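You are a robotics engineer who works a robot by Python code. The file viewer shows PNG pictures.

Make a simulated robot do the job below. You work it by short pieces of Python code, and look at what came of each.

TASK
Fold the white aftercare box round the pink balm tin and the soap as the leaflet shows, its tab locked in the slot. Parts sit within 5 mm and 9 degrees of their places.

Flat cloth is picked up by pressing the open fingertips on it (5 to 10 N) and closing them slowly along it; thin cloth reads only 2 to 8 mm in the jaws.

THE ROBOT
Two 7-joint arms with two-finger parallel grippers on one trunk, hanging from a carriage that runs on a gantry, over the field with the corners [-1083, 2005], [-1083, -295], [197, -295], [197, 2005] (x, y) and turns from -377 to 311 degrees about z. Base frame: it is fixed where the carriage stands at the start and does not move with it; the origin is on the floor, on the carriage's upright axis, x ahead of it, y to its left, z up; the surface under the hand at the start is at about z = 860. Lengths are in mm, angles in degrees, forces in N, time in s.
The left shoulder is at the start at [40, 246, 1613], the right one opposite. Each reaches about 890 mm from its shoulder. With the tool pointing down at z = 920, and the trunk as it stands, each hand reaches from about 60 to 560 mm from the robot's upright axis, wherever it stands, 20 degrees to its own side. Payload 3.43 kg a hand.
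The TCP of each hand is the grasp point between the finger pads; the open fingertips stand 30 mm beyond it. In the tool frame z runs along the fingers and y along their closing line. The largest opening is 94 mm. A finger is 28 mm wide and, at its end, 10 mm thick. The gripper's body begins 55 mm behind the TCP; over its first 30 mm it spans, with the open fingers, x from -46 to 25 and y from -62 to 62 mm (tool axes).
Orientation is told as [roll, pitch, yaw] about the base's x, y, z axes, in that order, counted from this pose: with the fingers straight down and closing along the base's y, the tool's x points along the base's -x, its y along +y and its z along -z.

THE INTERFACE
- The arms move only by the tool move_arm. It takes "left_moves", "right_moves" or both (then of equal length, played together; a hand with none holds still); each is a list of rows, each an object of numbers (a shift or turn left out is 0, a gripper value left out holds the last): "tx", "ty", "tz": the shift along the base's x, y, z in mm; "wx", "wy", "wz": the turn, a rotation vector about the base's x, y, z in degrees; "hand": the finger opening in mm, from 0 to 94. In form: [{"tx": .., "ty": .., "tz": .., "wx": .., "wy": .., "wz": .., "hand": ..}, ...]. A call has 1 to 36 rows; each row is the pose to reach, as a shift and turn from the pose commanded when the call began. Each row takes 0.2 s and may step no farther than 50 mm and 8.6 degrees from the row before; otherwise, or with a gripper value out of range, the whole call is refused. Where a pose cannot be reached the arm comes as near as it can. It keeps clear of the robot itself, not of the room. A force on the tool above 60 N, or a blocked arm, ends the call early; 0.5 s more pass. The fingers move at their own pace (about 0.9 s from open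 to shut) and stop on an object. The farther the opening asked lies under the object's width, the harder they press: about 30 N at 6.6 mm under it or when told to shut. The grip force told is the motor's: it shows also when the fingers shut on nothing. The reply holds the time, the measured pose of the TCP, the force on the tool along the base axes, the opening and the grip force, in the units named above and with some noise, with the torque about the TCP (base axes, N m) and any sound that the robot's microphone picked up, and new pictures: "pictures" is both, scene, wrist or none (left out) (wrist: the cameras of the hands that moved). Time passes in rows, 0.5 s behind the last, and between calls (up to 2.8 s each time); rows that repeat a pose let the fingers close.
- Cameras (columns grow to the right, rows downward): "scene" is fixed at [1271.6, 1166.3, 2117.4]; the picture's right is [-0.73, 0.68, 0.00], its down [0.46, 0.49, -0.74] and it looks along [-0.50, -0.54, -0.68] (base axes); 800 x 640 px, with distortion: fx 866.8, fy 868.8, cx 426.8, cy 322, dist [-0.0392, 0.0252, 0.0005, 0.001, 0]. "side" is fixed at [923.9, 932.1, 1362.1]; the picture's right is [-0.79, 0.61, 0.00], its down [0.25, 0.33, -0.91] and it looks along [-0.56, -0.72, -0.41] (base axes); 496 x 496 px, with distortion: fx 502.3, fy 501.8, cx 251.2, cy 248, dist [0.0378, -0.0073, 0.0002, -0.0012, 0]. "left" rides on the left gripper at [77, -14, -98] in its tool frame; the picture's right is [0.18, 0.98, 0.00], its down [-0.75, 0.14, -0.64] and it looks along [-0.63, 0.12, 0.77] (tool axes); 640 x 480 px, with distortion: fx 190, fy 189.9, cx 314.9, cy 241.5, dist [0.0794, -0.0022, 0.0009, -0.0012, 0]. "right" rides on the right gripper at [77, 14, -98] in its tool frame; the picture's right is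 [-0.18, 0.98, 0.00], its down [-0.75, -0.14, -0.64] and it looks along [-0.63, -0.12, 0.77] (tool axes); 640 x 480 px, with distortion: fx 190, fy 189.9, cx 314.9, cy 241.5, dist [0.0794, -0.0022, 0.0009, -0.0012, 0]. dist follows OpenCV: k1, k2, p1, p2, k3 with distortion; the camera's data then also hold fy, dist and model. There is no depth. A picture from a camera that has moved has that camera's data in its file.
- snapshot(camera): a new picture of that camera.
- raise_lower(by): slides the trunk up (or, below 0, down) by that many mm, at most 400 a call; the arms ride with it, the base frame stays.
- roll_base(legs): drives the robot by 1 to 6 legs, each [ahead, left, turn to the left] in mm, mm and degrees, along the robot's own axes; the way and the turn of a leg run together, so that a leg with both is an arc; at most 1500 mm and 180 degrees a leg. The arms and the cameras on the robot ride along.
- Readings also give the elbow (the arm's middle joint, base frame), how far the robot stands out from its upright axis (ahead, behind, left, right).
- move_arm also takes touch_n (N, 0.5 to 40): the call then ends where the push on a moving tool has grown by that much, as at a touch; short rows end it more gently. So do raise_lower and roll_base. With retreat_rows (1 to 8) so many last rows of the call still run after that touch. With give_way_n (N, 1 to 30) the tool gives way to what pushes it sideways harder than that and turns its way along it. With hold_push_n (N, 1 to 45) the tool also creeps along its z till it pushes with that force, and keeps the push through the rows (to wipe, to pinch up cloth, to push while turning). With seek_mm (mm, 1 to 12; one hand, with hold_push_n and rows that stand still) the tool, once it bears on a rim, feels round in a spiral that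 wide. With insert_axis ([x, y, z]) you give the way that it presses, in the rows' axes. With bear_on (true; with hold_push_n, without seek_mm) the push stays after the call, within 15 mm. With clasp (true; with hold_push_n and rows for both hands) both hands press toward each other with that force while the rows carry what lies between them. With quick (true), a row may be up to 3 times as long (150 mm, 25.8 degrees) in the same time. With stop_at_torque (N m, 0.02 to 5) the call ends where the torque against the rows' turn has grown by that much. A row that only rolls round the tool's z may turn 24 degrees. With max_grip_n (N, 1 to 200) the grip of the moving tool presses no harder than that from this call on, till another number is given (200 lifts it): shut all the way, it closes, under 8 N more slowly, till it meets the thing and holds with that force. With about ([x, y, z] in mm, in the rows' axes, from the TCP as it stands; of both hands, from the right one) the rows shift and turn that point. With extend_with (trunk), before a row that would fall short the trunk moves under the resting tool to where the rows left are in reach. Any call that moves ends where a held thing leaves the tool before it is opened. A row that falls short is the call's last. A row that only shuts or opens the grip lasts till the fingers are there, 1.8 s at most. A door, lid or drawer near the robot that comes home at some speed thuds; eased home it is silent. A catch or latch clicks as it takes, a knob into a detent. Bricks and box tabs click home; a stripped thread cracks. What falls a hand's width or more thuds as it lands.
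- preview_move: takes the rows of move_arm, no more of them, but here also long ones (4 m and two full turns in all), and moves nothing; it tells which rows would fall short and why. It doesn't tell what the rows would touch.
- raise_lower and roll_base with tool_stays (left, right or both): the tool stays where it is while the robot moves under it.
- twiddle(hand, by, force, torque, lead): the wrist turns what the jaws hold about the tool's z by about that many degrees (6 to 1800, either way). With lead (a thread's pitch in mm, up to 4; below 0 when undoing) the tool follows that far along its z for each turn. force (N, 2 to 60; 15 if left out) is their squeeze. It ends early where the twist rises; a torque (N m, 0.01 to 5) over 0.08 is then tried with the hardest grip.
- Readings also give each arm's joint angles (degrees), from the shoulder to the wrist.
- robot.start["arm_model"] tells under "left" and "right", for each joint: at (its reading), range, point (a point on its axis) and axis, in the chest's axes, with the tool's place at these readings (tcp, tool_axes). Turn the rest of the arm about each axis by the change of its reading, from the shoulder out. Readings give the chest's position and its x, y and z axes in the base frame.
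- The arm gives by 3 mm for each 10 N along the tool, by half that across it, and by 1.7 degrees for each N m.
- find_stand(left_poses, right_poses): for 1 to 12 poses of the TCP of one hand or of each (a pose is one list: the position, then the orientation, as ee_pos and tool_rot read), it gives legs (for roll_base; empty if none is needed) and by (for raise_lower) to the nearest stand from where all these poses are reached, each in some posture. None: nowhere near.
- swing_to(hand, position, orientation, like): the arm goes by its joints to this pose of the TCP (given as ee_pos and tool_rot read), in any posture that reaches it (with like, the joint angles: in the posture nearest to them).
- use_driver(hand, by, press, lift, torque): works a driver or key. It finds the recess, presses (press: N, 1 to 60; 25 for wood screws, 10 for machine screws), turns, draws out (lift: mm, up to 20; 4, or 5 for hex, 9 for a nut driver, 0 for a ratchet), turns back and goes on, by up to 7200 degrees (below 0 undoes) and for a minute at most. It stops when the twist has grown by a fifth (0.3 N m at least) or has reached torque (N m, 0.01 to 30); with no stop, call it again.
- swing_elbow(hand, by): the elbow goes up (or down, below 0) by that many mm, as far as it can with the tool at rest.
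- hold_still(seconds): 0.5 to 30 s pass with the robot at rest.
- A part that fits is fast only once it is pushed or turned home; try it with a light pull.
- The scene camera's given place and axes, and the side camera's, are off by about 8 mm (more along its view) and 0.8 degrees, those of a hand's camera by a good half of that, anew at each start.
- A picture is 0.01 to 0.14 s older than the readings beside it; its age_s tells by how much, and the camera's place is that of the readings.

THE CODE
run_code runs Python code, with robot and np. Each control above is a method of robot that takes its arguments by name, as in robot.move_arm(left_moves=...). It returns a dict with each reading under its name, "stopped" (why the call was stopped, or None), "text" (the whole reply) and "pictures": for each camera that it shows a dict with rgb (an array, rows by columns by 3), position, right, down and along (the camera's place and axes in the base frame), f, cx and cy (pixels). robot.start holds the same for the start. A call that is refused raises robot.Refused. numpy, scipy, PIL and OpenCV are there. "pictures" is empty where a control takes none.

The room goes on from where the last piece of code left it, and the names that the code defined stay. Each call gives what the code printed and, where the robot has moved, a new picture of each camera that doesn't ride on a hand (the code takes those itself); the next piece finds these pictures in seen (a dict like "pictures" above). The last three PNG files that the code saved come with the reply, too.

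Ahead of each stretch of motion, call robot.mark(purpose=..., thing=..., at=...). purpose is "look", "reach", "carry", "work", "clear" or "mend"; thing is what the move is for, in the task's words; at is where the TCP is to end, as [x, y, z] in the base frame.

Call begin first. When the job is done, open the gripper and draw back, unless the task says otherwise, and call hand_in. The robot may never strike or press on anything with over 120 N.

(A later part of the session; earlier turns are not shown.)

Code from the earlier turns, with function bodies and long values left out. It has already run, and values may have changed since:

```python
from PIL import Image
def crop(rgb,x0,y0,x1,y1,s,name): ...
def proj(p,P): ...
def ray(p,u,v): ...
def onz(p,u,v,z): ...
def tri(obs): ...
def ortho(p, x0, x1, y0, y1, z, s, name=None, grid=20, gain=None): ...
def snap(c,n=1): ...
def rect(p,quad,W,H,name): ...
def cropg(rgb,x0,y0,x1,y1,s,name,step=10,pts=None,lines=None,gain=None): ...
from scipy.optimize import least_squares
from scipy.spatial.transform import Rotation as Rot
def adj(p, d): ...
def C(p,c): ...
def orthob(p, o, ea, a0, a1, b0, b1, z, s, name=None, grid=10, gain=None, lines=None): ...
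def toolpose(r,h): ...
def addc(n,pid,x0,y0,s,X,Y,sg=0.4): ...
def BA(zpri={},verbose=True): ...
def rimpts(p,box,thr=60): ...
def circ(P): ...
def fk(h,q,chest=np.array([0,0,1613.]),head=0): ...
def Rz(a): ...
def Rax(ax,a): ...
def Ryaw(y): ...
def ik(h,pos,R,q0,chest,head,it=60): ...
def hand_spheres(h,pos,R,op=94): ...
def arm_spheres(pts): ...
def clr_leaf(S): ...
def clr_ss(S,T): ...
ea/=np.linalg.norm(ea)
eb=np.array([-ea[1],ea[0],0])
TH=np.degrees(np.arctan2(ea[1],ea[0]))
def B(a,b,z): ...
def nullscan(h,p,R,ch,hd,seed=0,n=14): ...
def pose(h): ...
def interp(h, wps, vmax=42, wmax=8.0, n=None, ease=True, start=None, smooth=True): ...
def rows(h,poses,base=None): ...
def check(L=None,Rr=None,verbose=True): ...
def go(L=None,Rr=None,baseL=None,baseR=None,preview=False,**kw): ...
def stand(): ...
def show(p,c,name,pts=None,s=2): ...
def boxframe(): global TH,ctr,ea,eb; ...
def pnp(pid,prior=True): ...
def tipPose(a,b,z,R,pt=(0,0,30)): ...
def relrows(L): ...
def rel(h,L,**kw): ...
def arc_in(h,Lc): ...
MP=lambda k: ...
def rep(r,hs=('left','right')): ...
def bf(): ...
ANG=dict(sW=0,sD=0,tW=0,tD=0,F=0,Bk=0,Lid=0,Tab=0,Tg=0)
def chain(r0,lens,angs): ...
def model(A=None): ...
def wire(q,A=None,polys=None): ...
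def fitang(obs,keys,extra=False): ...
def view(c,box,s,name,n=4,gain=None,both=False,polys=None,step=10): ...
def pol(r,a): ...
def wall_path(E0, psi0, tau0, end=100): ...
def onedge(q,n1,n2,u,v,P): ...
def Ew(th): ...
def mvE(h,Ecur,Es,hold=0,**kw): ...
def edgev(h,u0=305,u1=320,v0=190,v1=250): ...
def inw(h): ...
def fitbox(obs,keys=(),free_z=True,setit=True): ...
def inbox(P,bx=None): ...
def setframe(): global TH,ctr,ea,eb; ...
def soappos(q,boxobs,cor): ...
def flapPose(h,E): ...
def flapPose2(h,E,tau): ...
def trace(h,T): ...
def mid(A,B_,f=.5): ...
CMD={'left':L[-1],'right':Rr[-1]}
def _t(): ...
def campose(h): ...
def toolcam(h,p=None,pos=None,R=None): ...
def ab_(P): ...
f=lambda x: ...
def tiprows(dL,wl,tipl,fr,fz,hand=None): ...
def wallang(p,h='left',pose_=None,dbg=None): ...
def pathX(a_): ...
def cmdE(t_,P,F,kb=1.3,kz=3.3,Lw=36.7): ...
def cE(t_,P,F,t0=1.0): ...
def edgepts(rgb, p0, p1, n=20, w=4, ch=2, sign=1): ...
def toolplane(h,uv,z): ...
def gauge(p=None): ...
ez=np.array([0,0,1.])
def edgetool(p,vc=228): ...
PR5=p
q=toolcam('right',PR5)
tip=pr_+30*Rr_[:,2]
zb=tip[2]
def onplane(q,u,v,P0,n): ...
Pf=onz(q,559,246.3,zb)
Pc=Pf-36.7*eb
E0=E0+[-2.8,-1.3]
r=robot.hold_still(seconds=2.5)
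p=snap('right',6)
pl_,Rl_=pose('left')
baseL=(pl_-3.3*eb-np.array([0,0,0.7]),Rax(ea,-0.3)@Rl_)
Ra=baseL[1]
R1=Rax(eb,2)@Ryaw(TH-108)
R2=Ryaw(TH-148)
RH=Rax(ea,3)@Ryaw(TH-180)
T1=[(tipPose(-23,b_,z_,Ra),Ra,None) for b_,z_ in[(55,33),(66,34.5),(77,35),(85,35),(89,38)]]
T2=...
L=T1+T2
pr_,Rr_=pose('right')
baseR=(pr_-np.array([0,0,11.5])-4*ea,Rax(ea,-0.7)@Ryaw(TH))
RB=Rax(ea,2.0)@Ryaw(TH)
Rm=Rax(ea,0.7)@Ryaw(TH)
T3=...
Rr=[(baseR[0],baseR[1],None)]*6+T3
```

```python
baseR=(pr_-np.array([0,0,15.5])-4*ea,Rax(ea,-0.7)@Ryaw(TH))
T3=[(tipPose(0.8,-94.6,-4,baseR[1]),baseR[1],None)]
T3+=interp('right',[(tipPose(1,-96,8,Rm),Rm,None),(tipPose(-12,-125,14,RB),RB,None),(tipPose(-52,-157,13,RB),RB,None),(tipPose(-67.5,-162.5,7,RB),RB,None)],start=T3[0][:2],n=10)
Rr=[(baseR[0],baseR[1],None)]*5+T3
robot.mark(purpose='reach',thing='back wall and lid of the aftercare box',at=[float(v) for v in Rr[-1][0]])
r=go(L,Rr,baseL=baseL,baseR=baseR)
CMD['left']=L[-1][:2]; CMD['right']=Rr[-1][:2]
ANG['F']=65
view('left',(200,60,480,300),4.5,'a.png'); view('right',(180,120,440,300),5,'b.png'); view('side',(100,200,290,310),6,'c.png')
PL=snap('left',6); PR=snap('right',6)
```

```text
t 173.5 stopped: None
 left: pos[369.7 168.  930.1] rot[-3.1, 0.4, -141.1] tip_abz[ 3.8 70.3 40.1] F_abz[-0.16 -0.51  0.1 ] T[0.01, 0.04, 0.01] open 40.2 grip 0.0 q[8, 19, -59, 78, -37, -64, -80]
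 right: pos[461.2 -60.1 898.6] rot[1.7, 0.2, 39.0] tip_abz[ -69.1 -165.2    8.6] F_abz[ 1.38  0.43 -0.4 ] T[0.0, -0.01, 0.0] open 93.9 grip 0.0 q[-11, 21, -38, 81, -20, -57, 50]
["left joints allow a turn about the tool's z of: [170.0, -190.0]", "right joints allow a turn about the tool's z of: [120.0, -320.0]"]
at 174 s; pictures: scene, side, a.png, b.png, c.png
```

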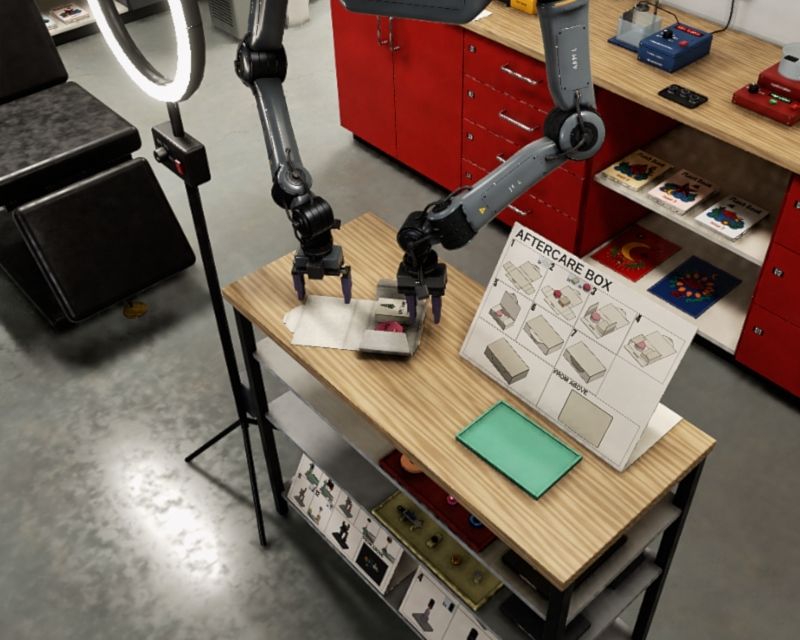

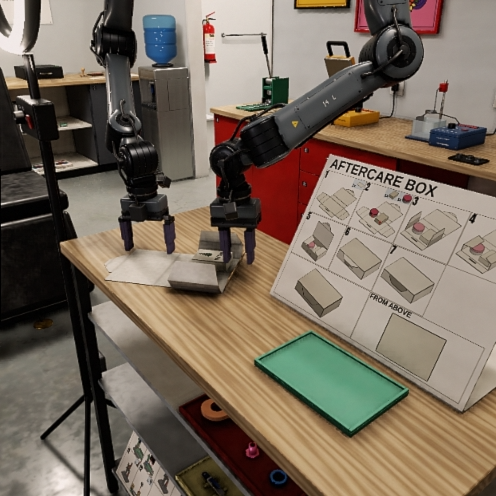

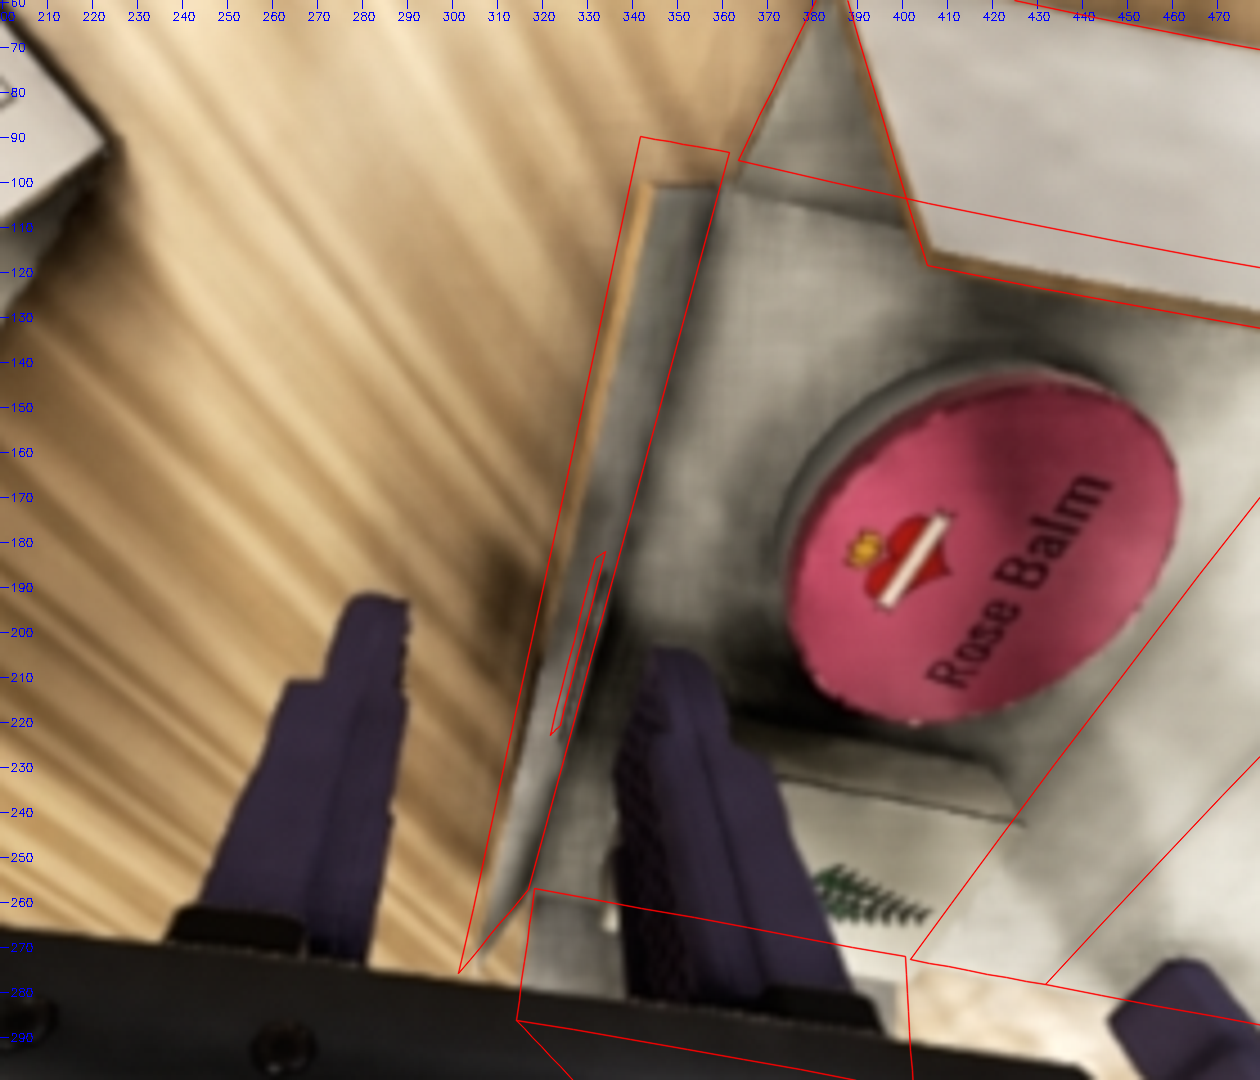

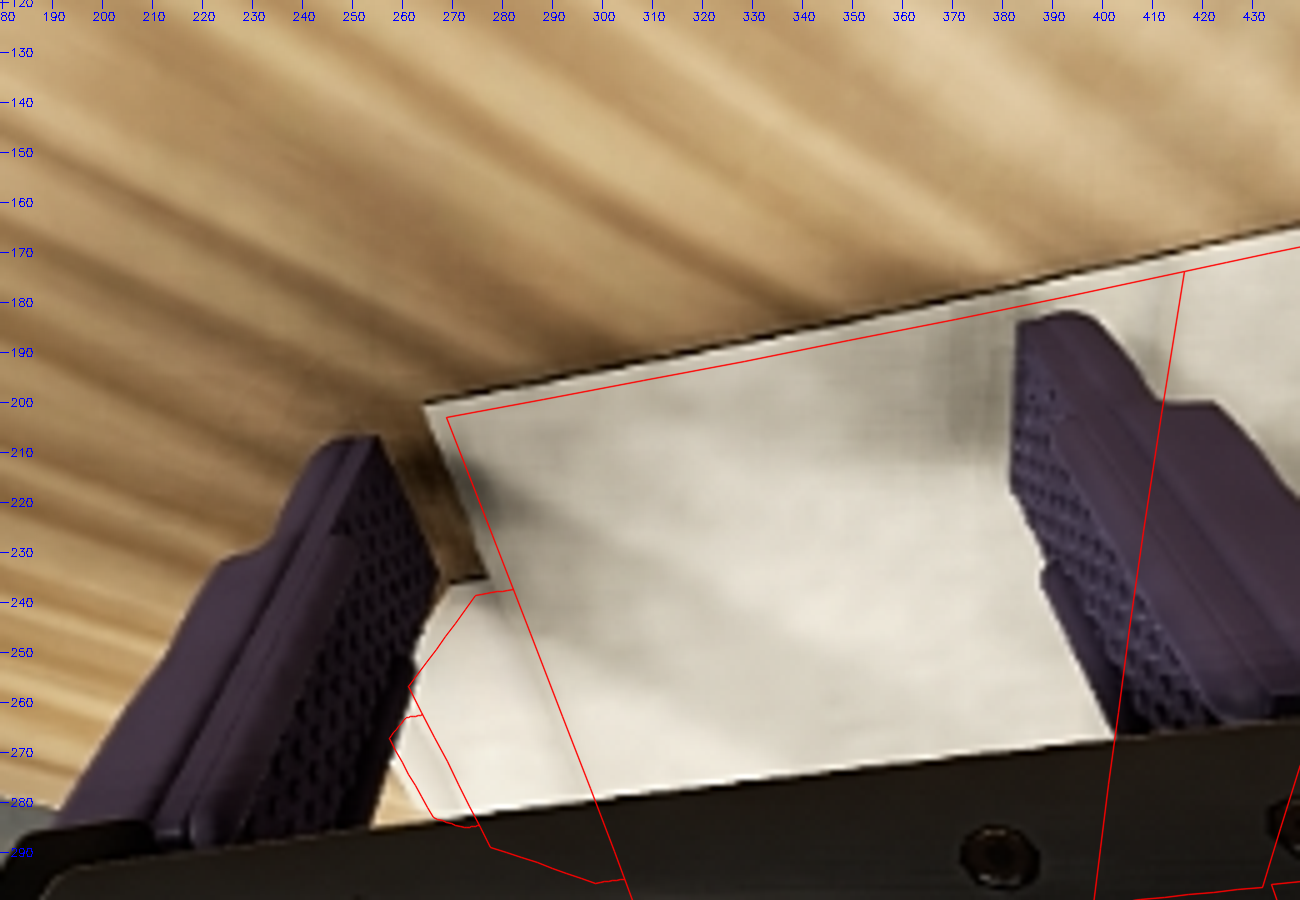

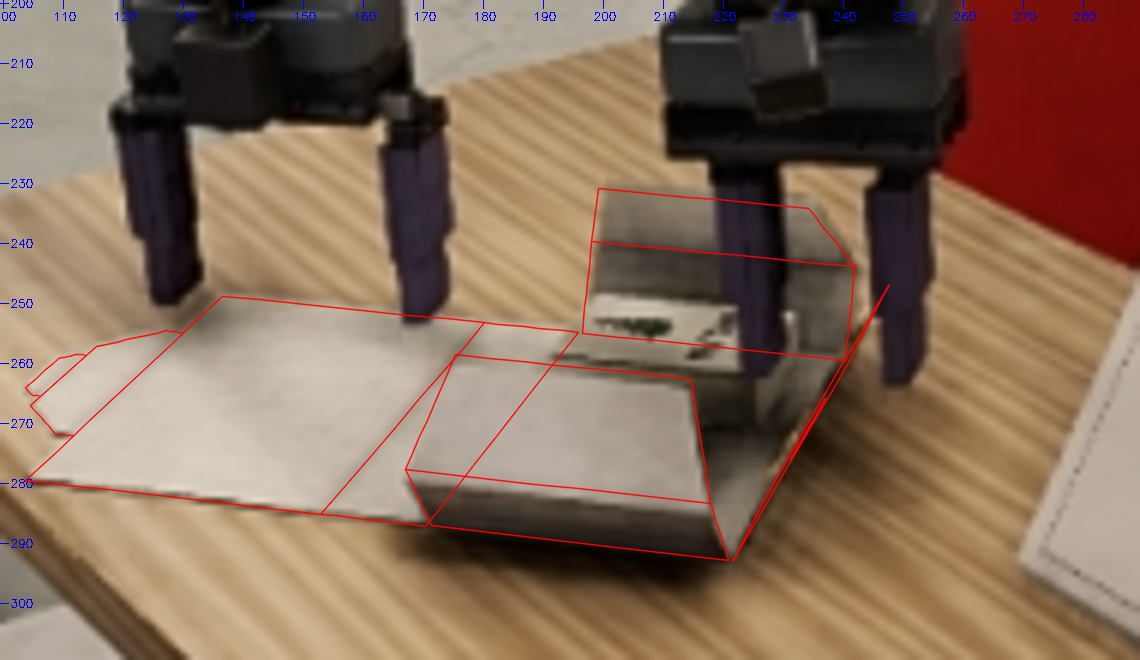

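```python
def fithand(h,obs,keys=(),yaw=False,zprior=3.0):
    # obs: (model point name or box xyz above table, u, v); gives the true tip place in box coordinates
    pos,R=pose(h)
    def f(x):
        Rr2=Rax(ez,x[3])@R if yaw else R
        q=toolcam(h,None,pos+x[0]*ea+x[1]*eb+x[2]*ez,Rr2); P=model(dict(zip(keys,x[4:])))
        return np.r_[np.concatenate([proj(q,P[n] if isinstance(n,str) else B(*n))-[u,v] for n,u,v in obs])/0.6,x[2]/zprior,x[3]/1.5]
    s=least_squares(f,np.r_[0,0,0,0,[ANG[k] or 5. for k in keys]]); x=s.x; tip=inbox(pos+30*R[:,2])+[0,0,1.3]
    print(h,'offset',x[:4].round(1),'true tip',(tip+x[:3]).round(1),dict(zip(keys,x[4:].round(1))),'res',(s.fun[:-2]*.6).round(1)); return x
fithand('left',[('t0F',362.5,101.2),('f1T',344.8,100.3),((-11.5,-40.3,23.8),427.5,242.7),('f1S',306.3,272.3),('s0F',317,258)],keys=('F',))
fithand('right',[('b2S',264.2,200.2),('tb0S',277,235.2),('tg2T',266,283)],yaw=False)
Image.fromarray(cropg(PR['rgb'],230,170,330,290,9,None)).save('a.png'); Image.fromarray(cropg(PR['rgb'],380,110,640,300,5,None)).save('b.png')
```

```text
left offset [4.3 2.6 6.3 0. ] true tip [ 8.1 72.9 46.4] {'F': np.float64(67.5)} res [ 0.9  1.1  0.6 -0.9 -1.5 -1.7 -2.4  3.2  1.9 -1.2]
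right offset [3.7 1.  0.2 0. ] true tip [ -65.4 -164.3    8.8] {} res [ 0.5  0.1  1.8  0.4 -2.9 -0.6]
at 174 s; pictures: a.png, b.png
```

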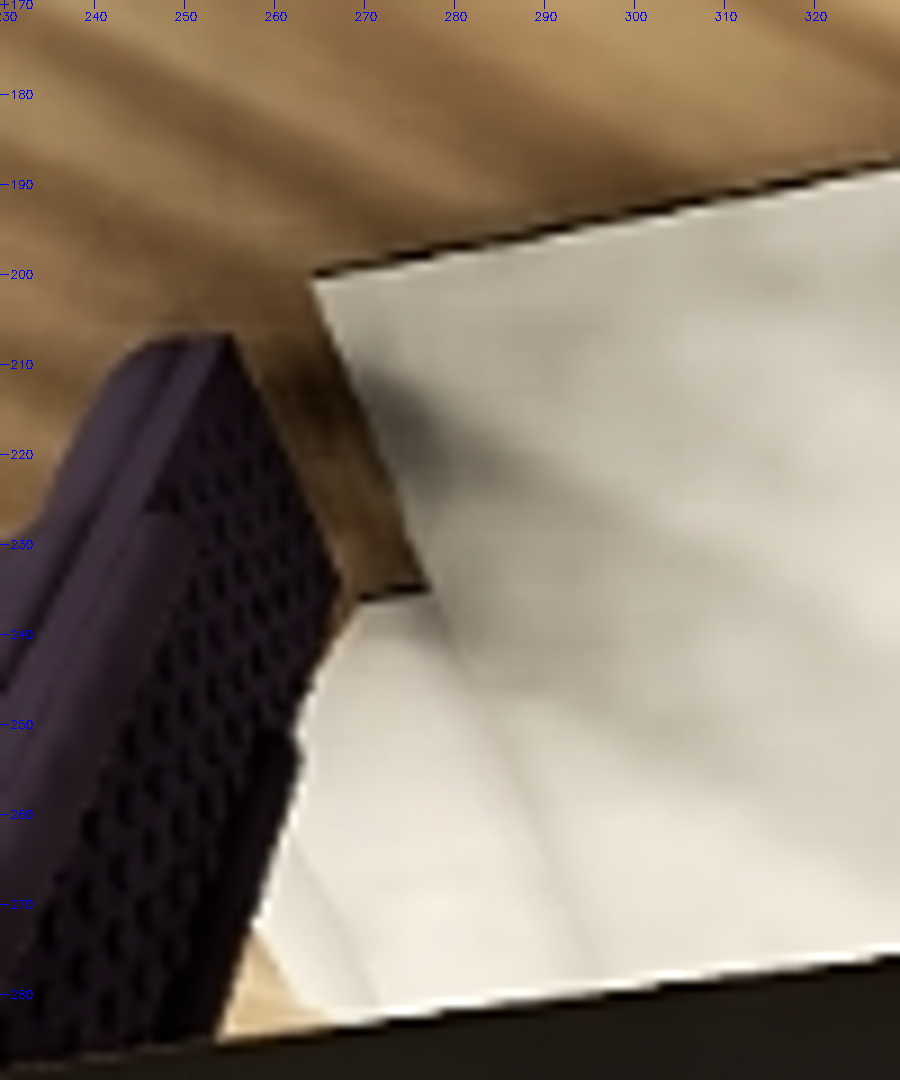

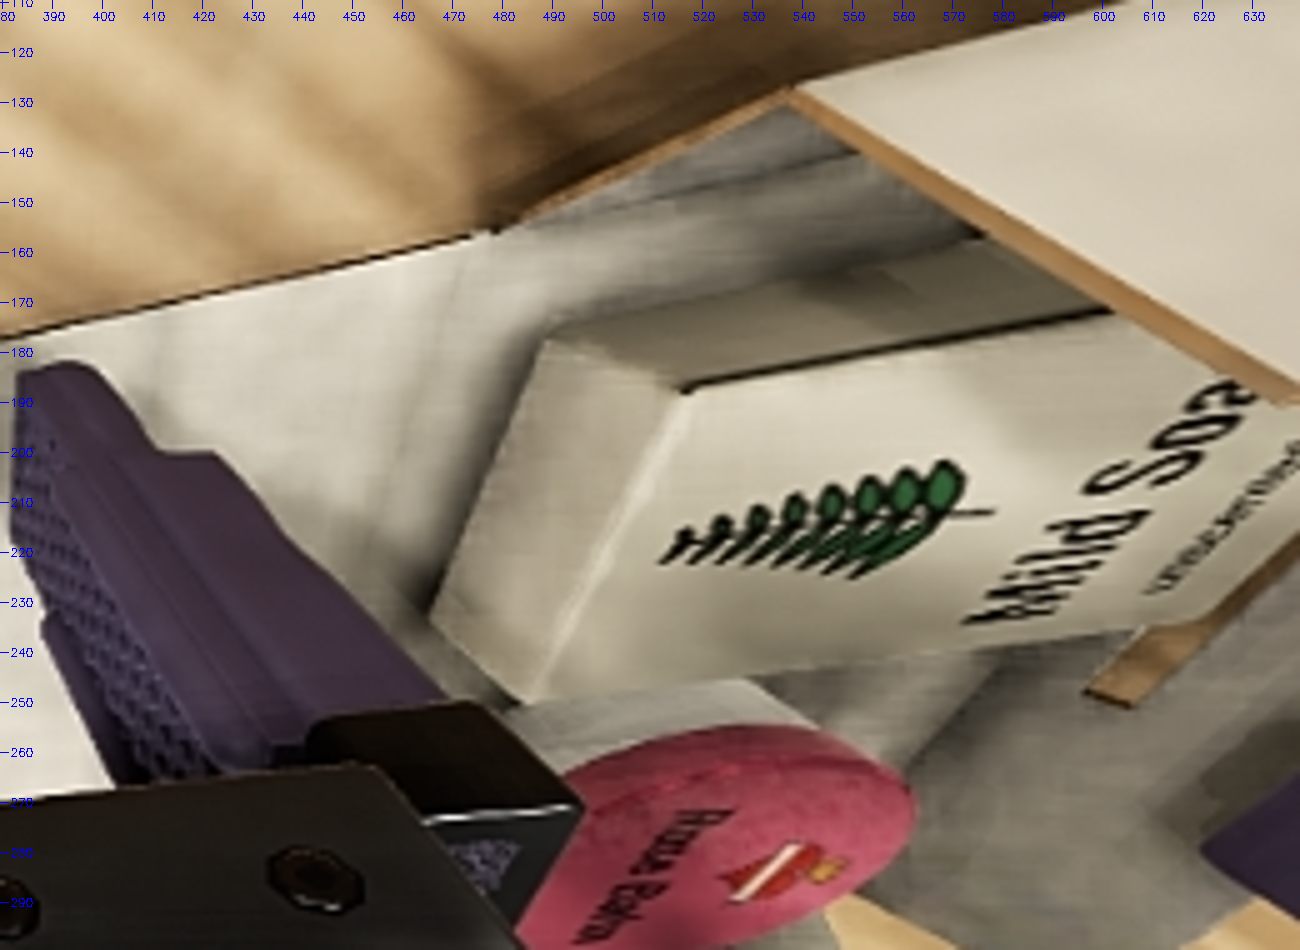

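```python
pl_,Rl_=pose('left'); q=toolcam('left',PL); tip=pl_+30*Rl_[:,2]
for dz in(38,41,44):
    zb=tip[2]-dz
    pp=np.array([ab_(onz(q,u,v,zb+24)) for u,v in[(374.7,190),(380,172),(395,156),(412,147.5),(430,143.8),(450,150),(461.7,170),(455,193),(435,211),(403,220.5),(384,214)]])
    s=least_squares(lambda x:np.hypot(pp[:,0]-x[0],pp[:,1]-x[1])-x[2],[30,-70,29])
    print(dz,'t0F',ab_(onz(q,362.5,101.2,zb)),'s0F',ab_(onz(q,317,258,zb)),'soap',ab_(onz(q,427.5,242.7,zb+22.5)),ab_(onz(q,372,231.5,zb+22.5)),'tin',s.x.round(1))
pr_,Rr_=pose('right'); q=toolcam('right',PR); tip=pr_+30*Rr_[:,2]
for dz in(5.5,7.3,9):
    zb=tip[2]-dz; print(dz,[ab_(onz(q,u,v,zb)) for u,v in[(264.2,200.6),(277,235.3),(295,277),(478,156.3)]])
print(toolplane('right',[(255.3,206.8),(267.3,233.5),(383,184),(381.5,217)],30).round(1))
```

```text
38 t0F [ 71.9 -18.1] s0F [-83.3 -17. ] soap [ -16.6 -109.9] [-15.8 -56.7] tin [ 30.8 -71.   29.4]
41 t0F [ 71.8 -18.5] s0F [-86.2 -17.4] soap [ -18.5 -112.3] [-17.8 -58. ] tin [ 29.9 -72.6  30.1]
44 t0F [ 71.7 -18.9] s0F [-89.  -17.9] soap [ -20.4 -114.7] [-19.7 -59.3] tin [ 28.9 -74.2  30.7]
5.5 [array([-15.4, -39.8]), array([ 18.3, -40.8]), array([ 75.5, -39.4]), array([-15.8, 107.9])]
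7.3 [array([-14.6, -40.4]), array([ 19.6, -41.4]), array([ 77.5, -40. ]), array([-15. , 109.3])]
9 [array([-13.8, -41. ]), array([ 20.8, -42. ]), array([ 79.4, -40.6]), array([-14.2, 110.5])]
[[ 13.6 -46.7  30. ]
 [-12.  -46.6  30. ]
 [ 13.8  47.   30. ]
 [-13.3  47.   30. ]]
at 174 s; pictures: none, as the robot has not moved
```

```python
robot.mark(purpose='reach',thing='aftercare box base (hold it down)',at=[float(v) for v in pose('left')[0]+1.5*ea-3*eb-[0,0,39]])
r=robot.move_arm(left_moves=relrows([(1,-2,-7),(1.5,-3,-20),(1.5,-3,-31),(1.5,-3,-35)]),right_moves=relrows([(0.5,1,-0.7),(1.2,2.5,-2),(1.8,3.8,-3.2),(2,4.2,-3.8)])); rep(r)
robot.mark(purpose='work',thing='aftercare box base (hold it down)',at=[float(v) for v in pose('left')[0]-[0,0,4]])
r=rel('left',[(0,0,-3.5),(0,0,-5.5),(0,0,-6.5)],hold_push_n=26,bear_on=True)
robot.mark(purpose='reach',thing='lid of the aftercare box',at=[float(v) for v in pose('right')[0]+2*eb-[0,0,3]])
r=rel('right',[(0,0,-1.5),(0,0,-3),(0,0,-4.5),(0,0,-6),(0,0,-7.5)],touch_n=2.5)
PR=snap('right',6); PL=snap('left',6)
Image.fromarray(cropg(PR['rgb'],230,170,420,290,6,None)).save('a.png'); Image.fromarray(cropg(PL['rgb'],260,100,500,300,5,None)).save('b.png')
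```

```text
t 174.8 stopped: None
 left: pos[374.1 165.9 895.9] rot[-3.0, 0.4, -141.2] tip_abz[ 5.9 65.9  5.9] F_abz[-0.28 -0.03  1.  ] T[0.0, 0.04, -0.01] open 40.2 grip 0.0 q[11, 16, -64, 69, -31, -58, -82]
 right: pos[459.7 -55.5 894.6] rot[1.7, 0.2, 39.0] tip_abz[ -67.4 -160.7    4.6] F_abz[-0.32  1.03  0.2 ] T[-0.01, 0.01, -0.01] open 93.9 grip 0.0 q[-10, 20, -38, 80, -20, -57, 50]
t 175.7 stopped: None
 left: pos[374.  166.8 891.3] rot[-2.1, 0.1, -141.4] tip_abz[ 6.3 66.1  1.3] F_abz[-6.15  5.76 32.7 ] T[-0.58, -0.12, 0.02] open 38.8 grip 0.0 q[11, 16, -64, 68, -30, -56, -83]
 right: pos[461.3 -52.6 893.9] rot[1.7, 0.2, 39.0] tip_abz[ -64.3 -159.5    3.9] F_abz[-0.22  0.05 -0.2 ] T[0.0, -0.01, -0.02] open 93.9 grip 0.1 q[-10, 20, -38, 80, -20, -56, 50]
t 177.0 stopped: stopped in row 4 (right hand): the force on the tool changed by as muc
 left: pos[374.5 166.8 891.4] rot[-2.2, 0.2, -141.6] tip_abz[ 6.7 65.9  1.4] F_abz[-4.55  5.5  25.6 ] T[-0.42, -0.14, -0.11] open 39.0 grip 0.0 q[11, 16, -64, 68, -30, -56, -83]
 right: pos[459.7 -55.2 890.7] rot[1.6, 0.2, 39.0] tip_abz[ -67.2 -160.5    0.7] F_abz[-0.31 -0.39  1.4 ] T[-0.05, -0.04, -0.02] open 93.9 grip 0.1 q[-10, 20, -39, 79, -19, -56, 50]
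at 177 s; pictures: scene, side, a.png, b.png
```

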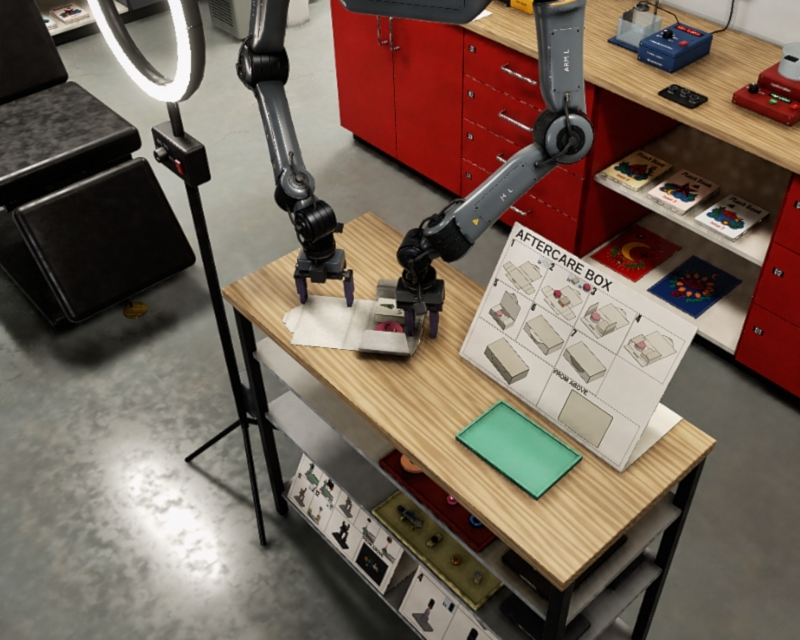

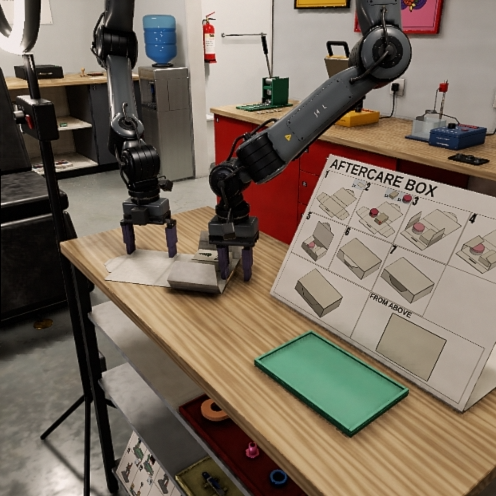

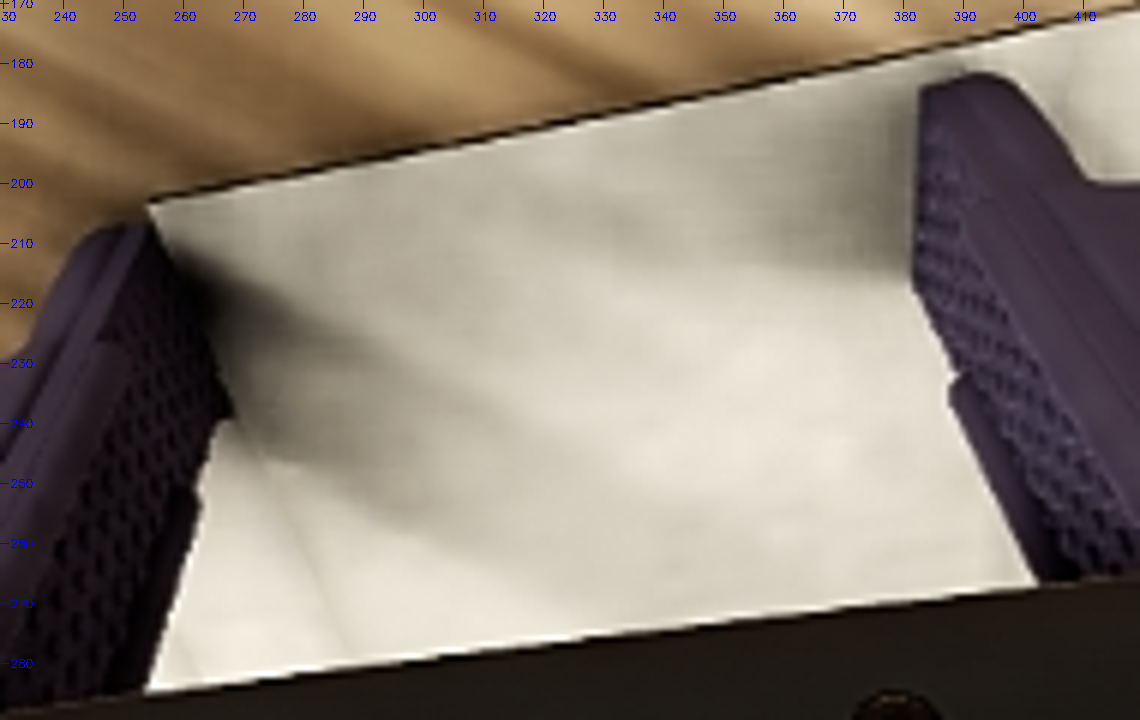

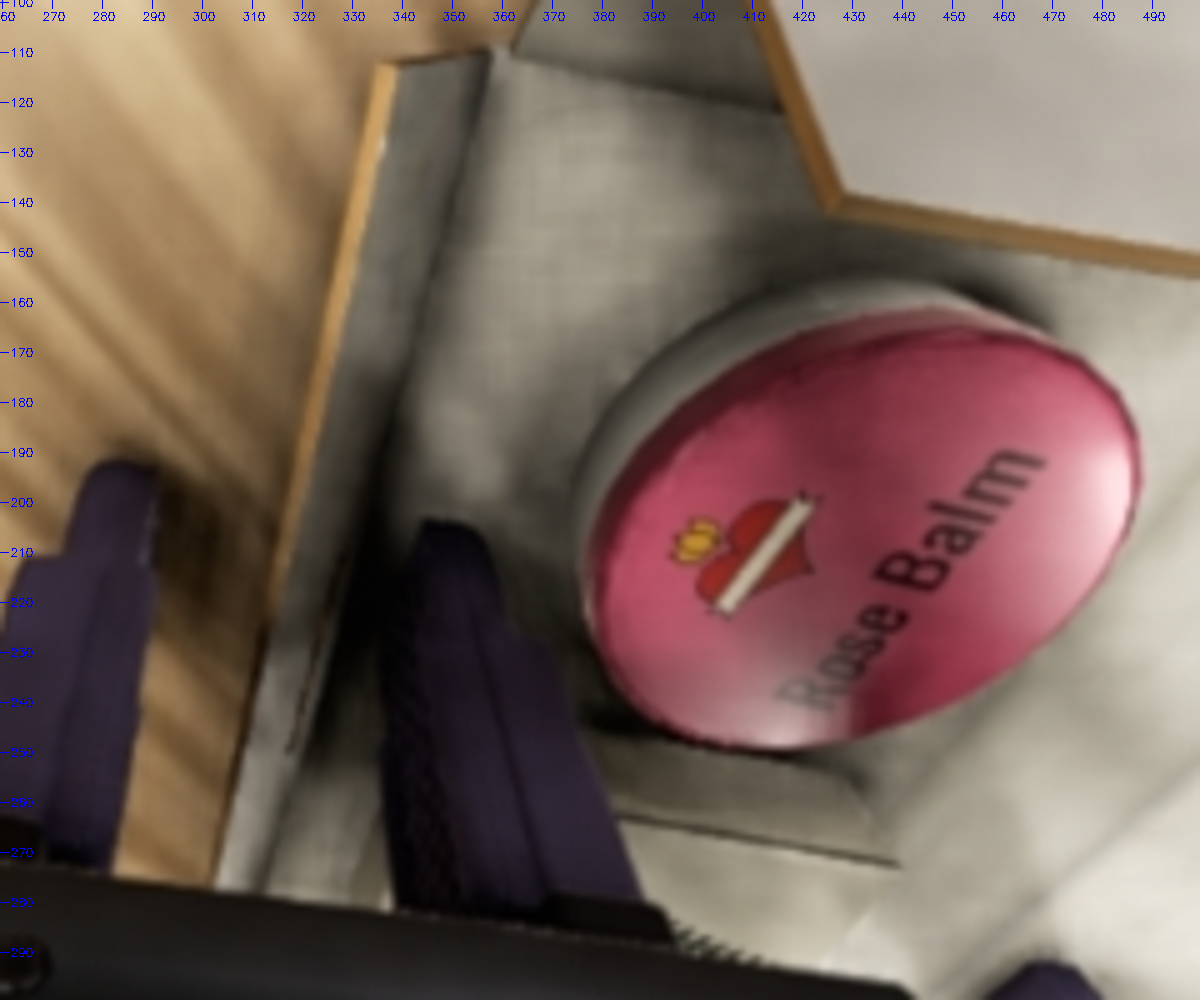

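```python
Image.fromarray(cropg(PR['rgb'],240,190,300,250,16,None,step=5)).save('a.png'); Image.fromarray(cropg(PR['rgb'],440,120,560,200,9,None)).save('b.png')
e=edgepts(PR['rgb'],(257.5,211),(266.5,232),10,w=3,sign=-1)
for z in(28.6,30): print(z,toolplane('right',[(253.8,203.5),(268.8,239.2),(288.5,278)],z).round(1),toolplane('right',e[[0,4,9]],z).round(1))
```

```text
28.6 [[ 17.1 -46.   28.6]
 [-17.1 -46.8  28.6]
 [-69.5 -44.3  28.6]] [[ 10.6 -45.9  28.6]
 [  2.7 -43.6  28.6]
 [ -9.6 -46.5  28.6]]
30 [[ 16.4 -46.7  30. ]
 [-18.2 -47.5  30. ]
 [-71.1 -44.9  30. ]] [[  9.9 -46.6  30. ]
 [  1.9 -44.2  30. ]
 [-10.5 -47.1  30. ]]
at 177 s; pictures: a.png, b.png
```

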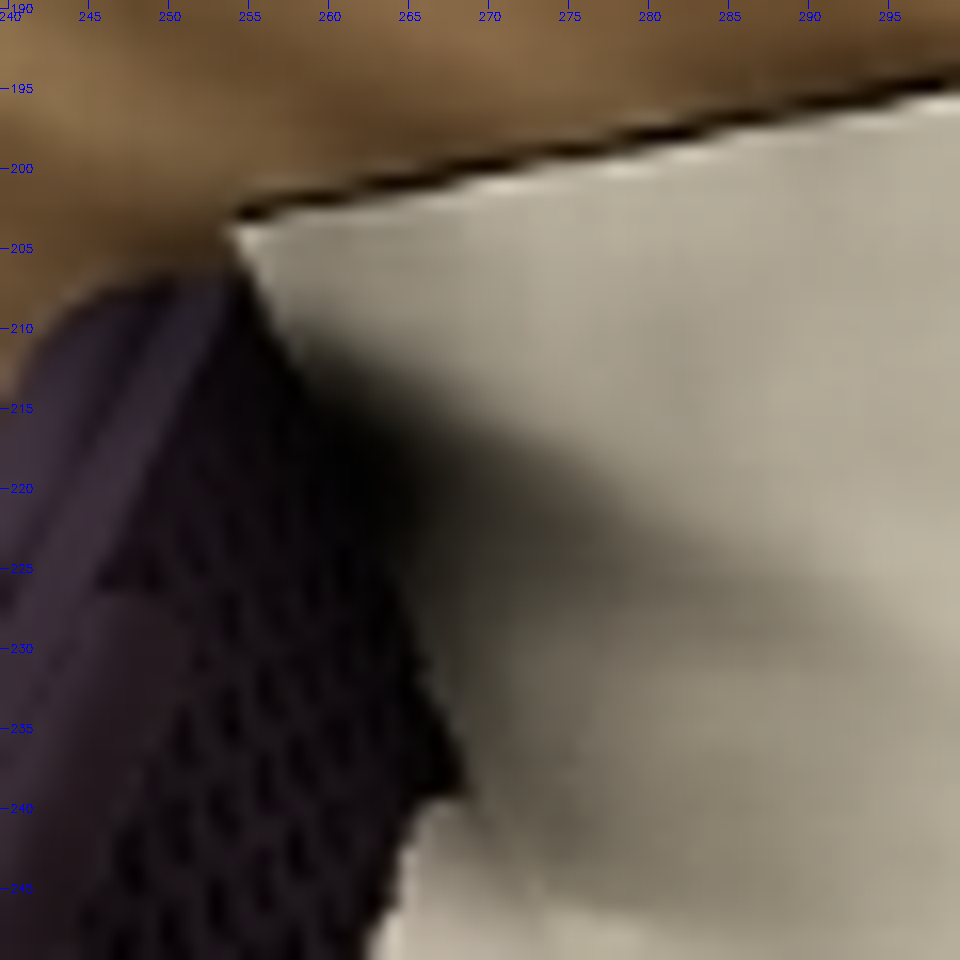

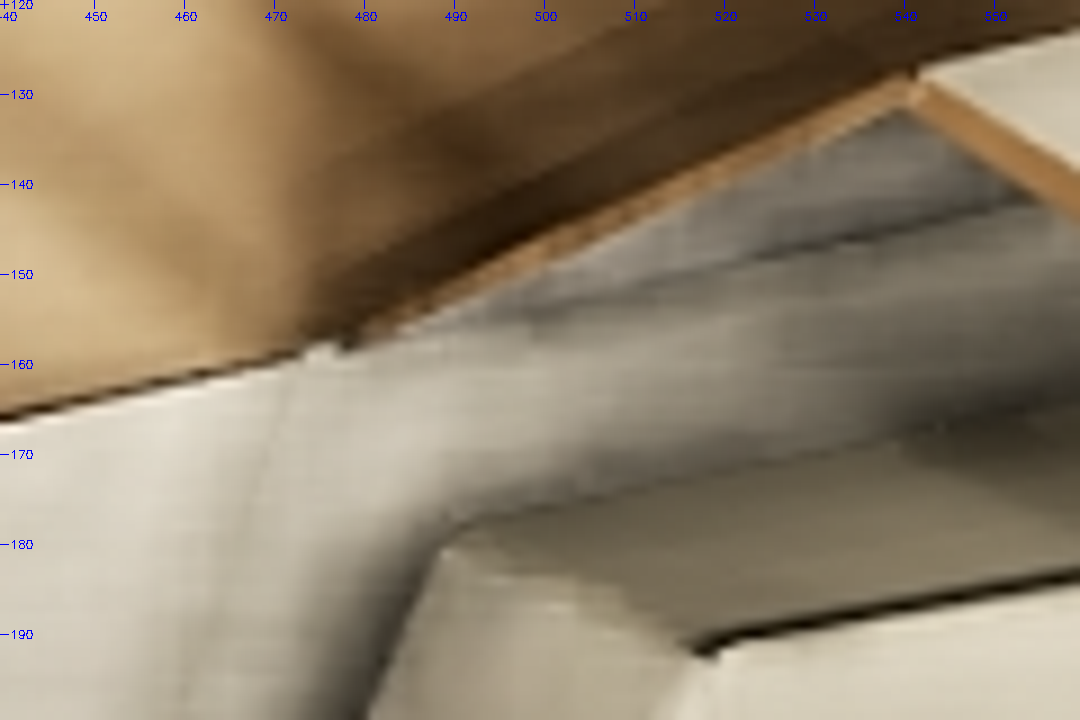

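```python
robot.mark(purpose='work',thing='back wall and lid of the aftercare box',at=[float(v) for v in pose('right')[0]+1.5*eb+[0,0,20]])
w=0.3*ea; LL=149.7
r=rel('right',[(0,2,0.4,w),(0,4.2,0.4,w),(0,4.3,0.9,w),(0,4.3,1.8,w),(0,4.3,3.5,w)]+[(0,4.3+arc_in(h_,LL),h_,w) for h_ in(7,12,17,20,20,20)])
PR=snap('right',6)
ANG['Bk']=7; ANG['Lid']=1
Image.fromarray(cropg(PR['rgb'],230,170,420,290,6,None)).save('a.png'); view('side',(90,210,260,310),7,'c.png',both=False)
print(toolplane('right',edgepts(PR['rgb'],(254.5,205.5),(257,211),4,w=3,sign=-1),28.6).round(1))
```

```text
t 179.3 stopped: None
 left: pos[374.5 165.6 892.3] rot[-2.3, 0.2, -141.8] tip_abz[ 5.9 65.   2.3] Fm_abz[-2.97  5.8  25.35] T[-0.39, -0.11, -0.19] open 38.9 grip 0.0 q[11, 16, -64, 68, -30, -56, -83]
 right: pos[459.2 -53.3 910.8] rot[1.4, 0.4, 38.8] tip_abz[ -66.5 -158.8   20.8] Fm_abz[-1.3  -7.03  0.76] T[-0.2, -0.11, -0.04] open 93.9 grip 0.5 q[-12, 21, -37, 84, -21, -60, 51]
[[ 15.4 -46.1  28.6]
 [ 13.9 -46.   28.6]
 [ 12.3 -46.   28.6]
 [ 10.7 -46.   28.6]]
at 179 s; pictures: scene, side, a.png, c.png
```

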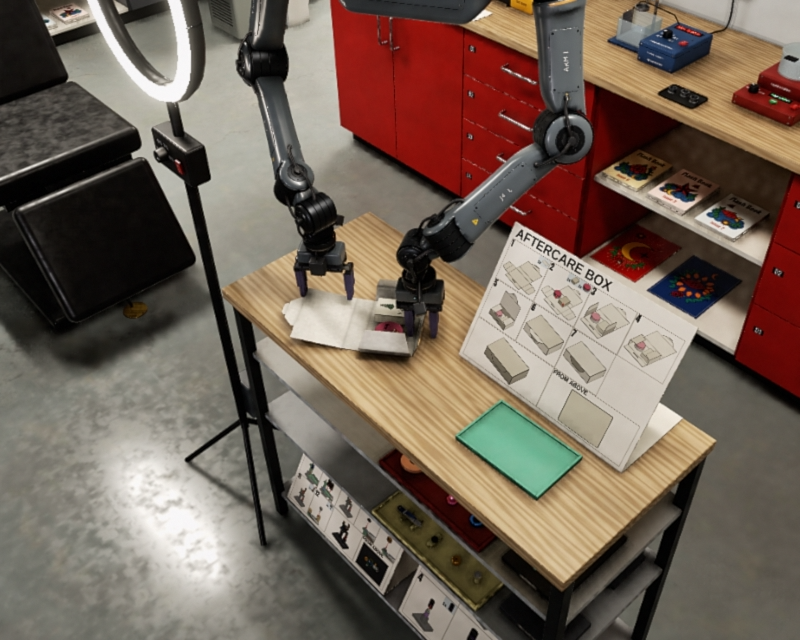

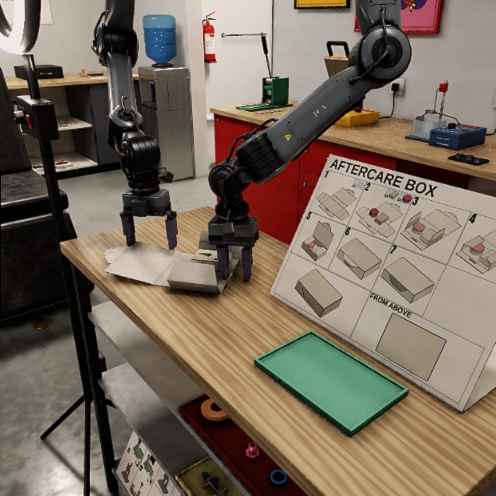

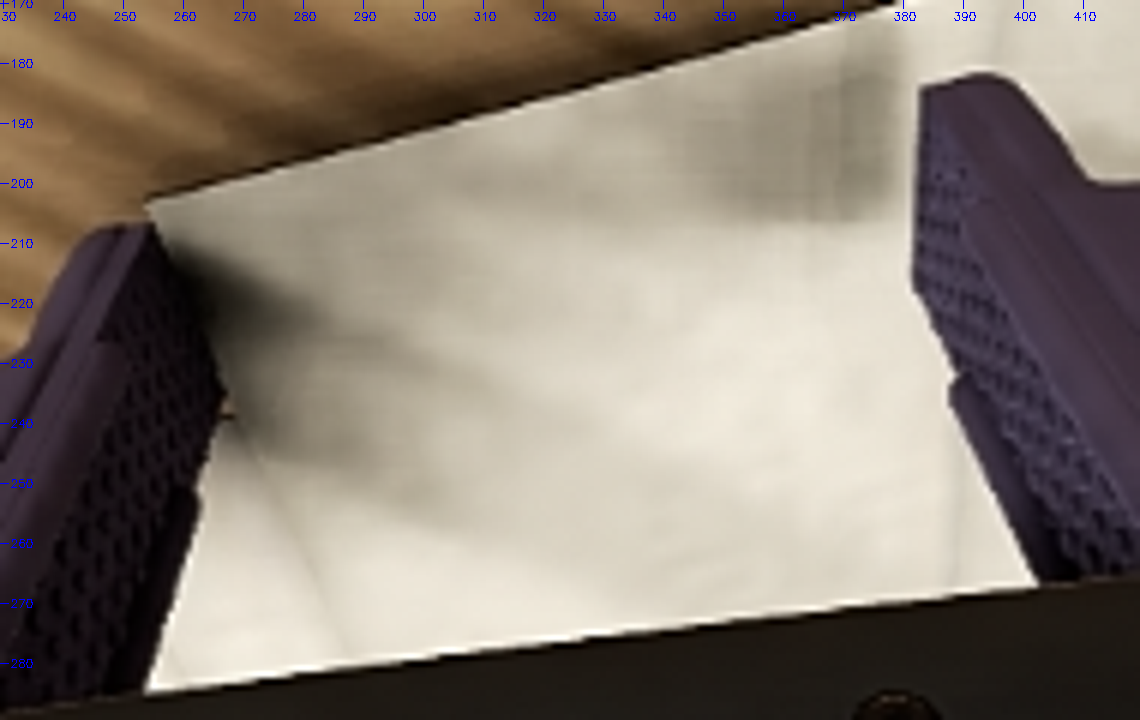

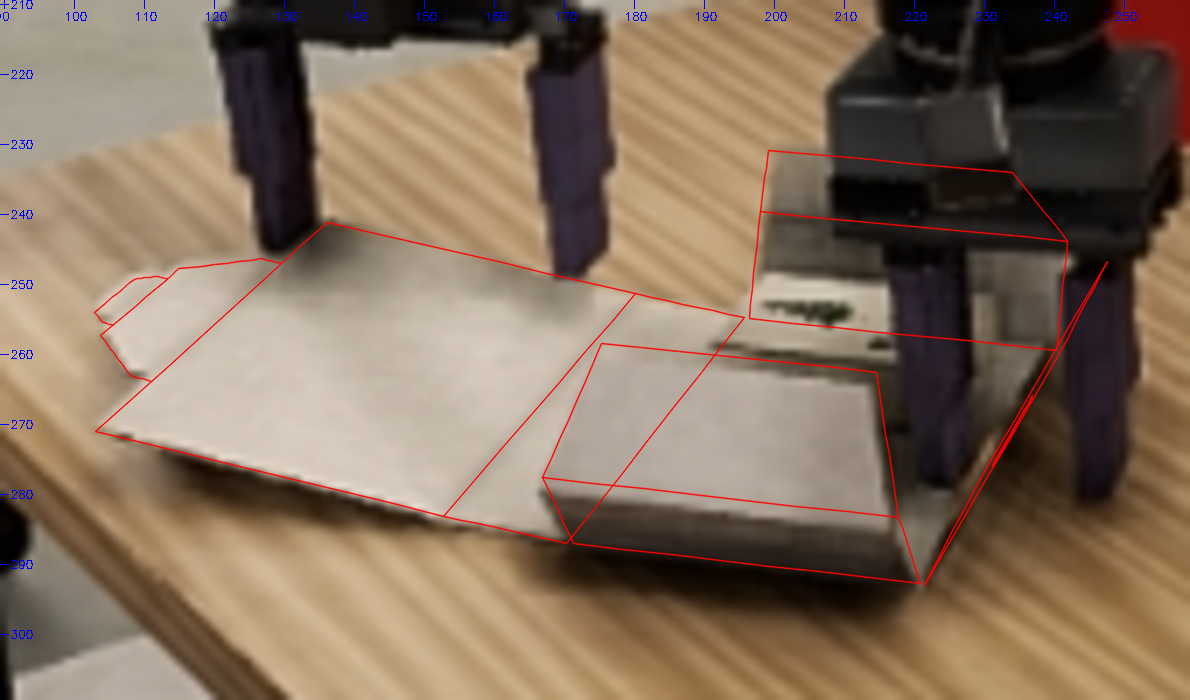

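```python
pR,RR=pose('right'); KT=np.array([-12.5,-46.9,29.3])
def cL(t_,P,r_=149.2,kb=1.7,kz=3.3):
    c,s=np.cos(np.radians(t_)),np.sin(np.radians(t_)); return np.array([r_*c-(P*c+0.7*s)/kb,r_*s-(P*s-0.7*c)/kz])
U0=np.array([144.2,19.8])
def rv(R): return np.degrees(Rot.from_matrix(R).as_rotvec())
seq=[(9.5,5.3,0,0.4),(12.5,4.7,2,0.8),(16,4.5,6,0.8),(20,4.5,11,0.7),(24,4.5,16.5,0.5),(28,4.5,22,0.3),(31,4.5,26,0.1),(32,4.5,28,0)]
rowsR=[]
for t_,P_,tl,ps in seq:
    u=cL(t_,P_); rowsR.append((0,-(u[0]-U0[0]),u[1]-U0[1],rv(Rax(ez,ps)@Rax(eb,-tl))))
K0=pR+RR@KT
T=[(K0+x[1]*eb+x[2]*ez-Rot.from_rotvec(np.radians(x[3])).as_matrix()@RR@KT,Rot.from_rotvec(np.radians(x[3])).as_matrix()@RR,94) for x in rowsR]
check(None,T)
robot.mark(purpose='work',thing='back wall and lid of the aftercare box',at=[float(v) for v in T[-1][0]])
r=rel('right',rowsR+[rowsR[-1]]*2,about=[float(v) for v in RR@KT]); U0=cL(32,4.5)
PR=snap('right',6)
ANG['Bk']=26; ANG['Lid']=8
Image.fromarray(cropg(PR['rgb'],200,130,440,300,5,None)).save('a.png'); view('side',(90,180,260,310),7,'c.png',both=False)
```

```text
rows 8 clear leafL/leafR/arms [ 32. 263.  87.] ikerr 0.1 margin 39 q {'left': [11.0, 16.0, -64.0, 68.0, -30.0, -57.0, -83.0], 'right': [-13.0, 34.0, -66.0, 96.0, 31.0, -41.0, 37.0]}
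t 181.4 stopped: None
 left: pos[374.8 165.8 892.2] rot[-2.0, 0.4, -141.7] tip_abz[ 6.4 64.8  2.2] Fm_abz[-2.85  3.46 26.53] T[-0.47, -0.17, -0.12] open 39.1 grip 0.0 q[11, 16, -64, 68, -30, -56, -83]
 right: pos[434.3 -43.5 960.6] rot[2.4, -27.7, 38.8] tip_abz[ -65.5 -135.1   74.1] Fm_abz[-0.24  0.28  0.34] T[-0.01, -0.03, -0.01] open 93.9 grip 0.0 q[-15, 33, -63, 97, 30, -40, 36]
at 181 s; pictures: scene, side, a.png, c.png
```

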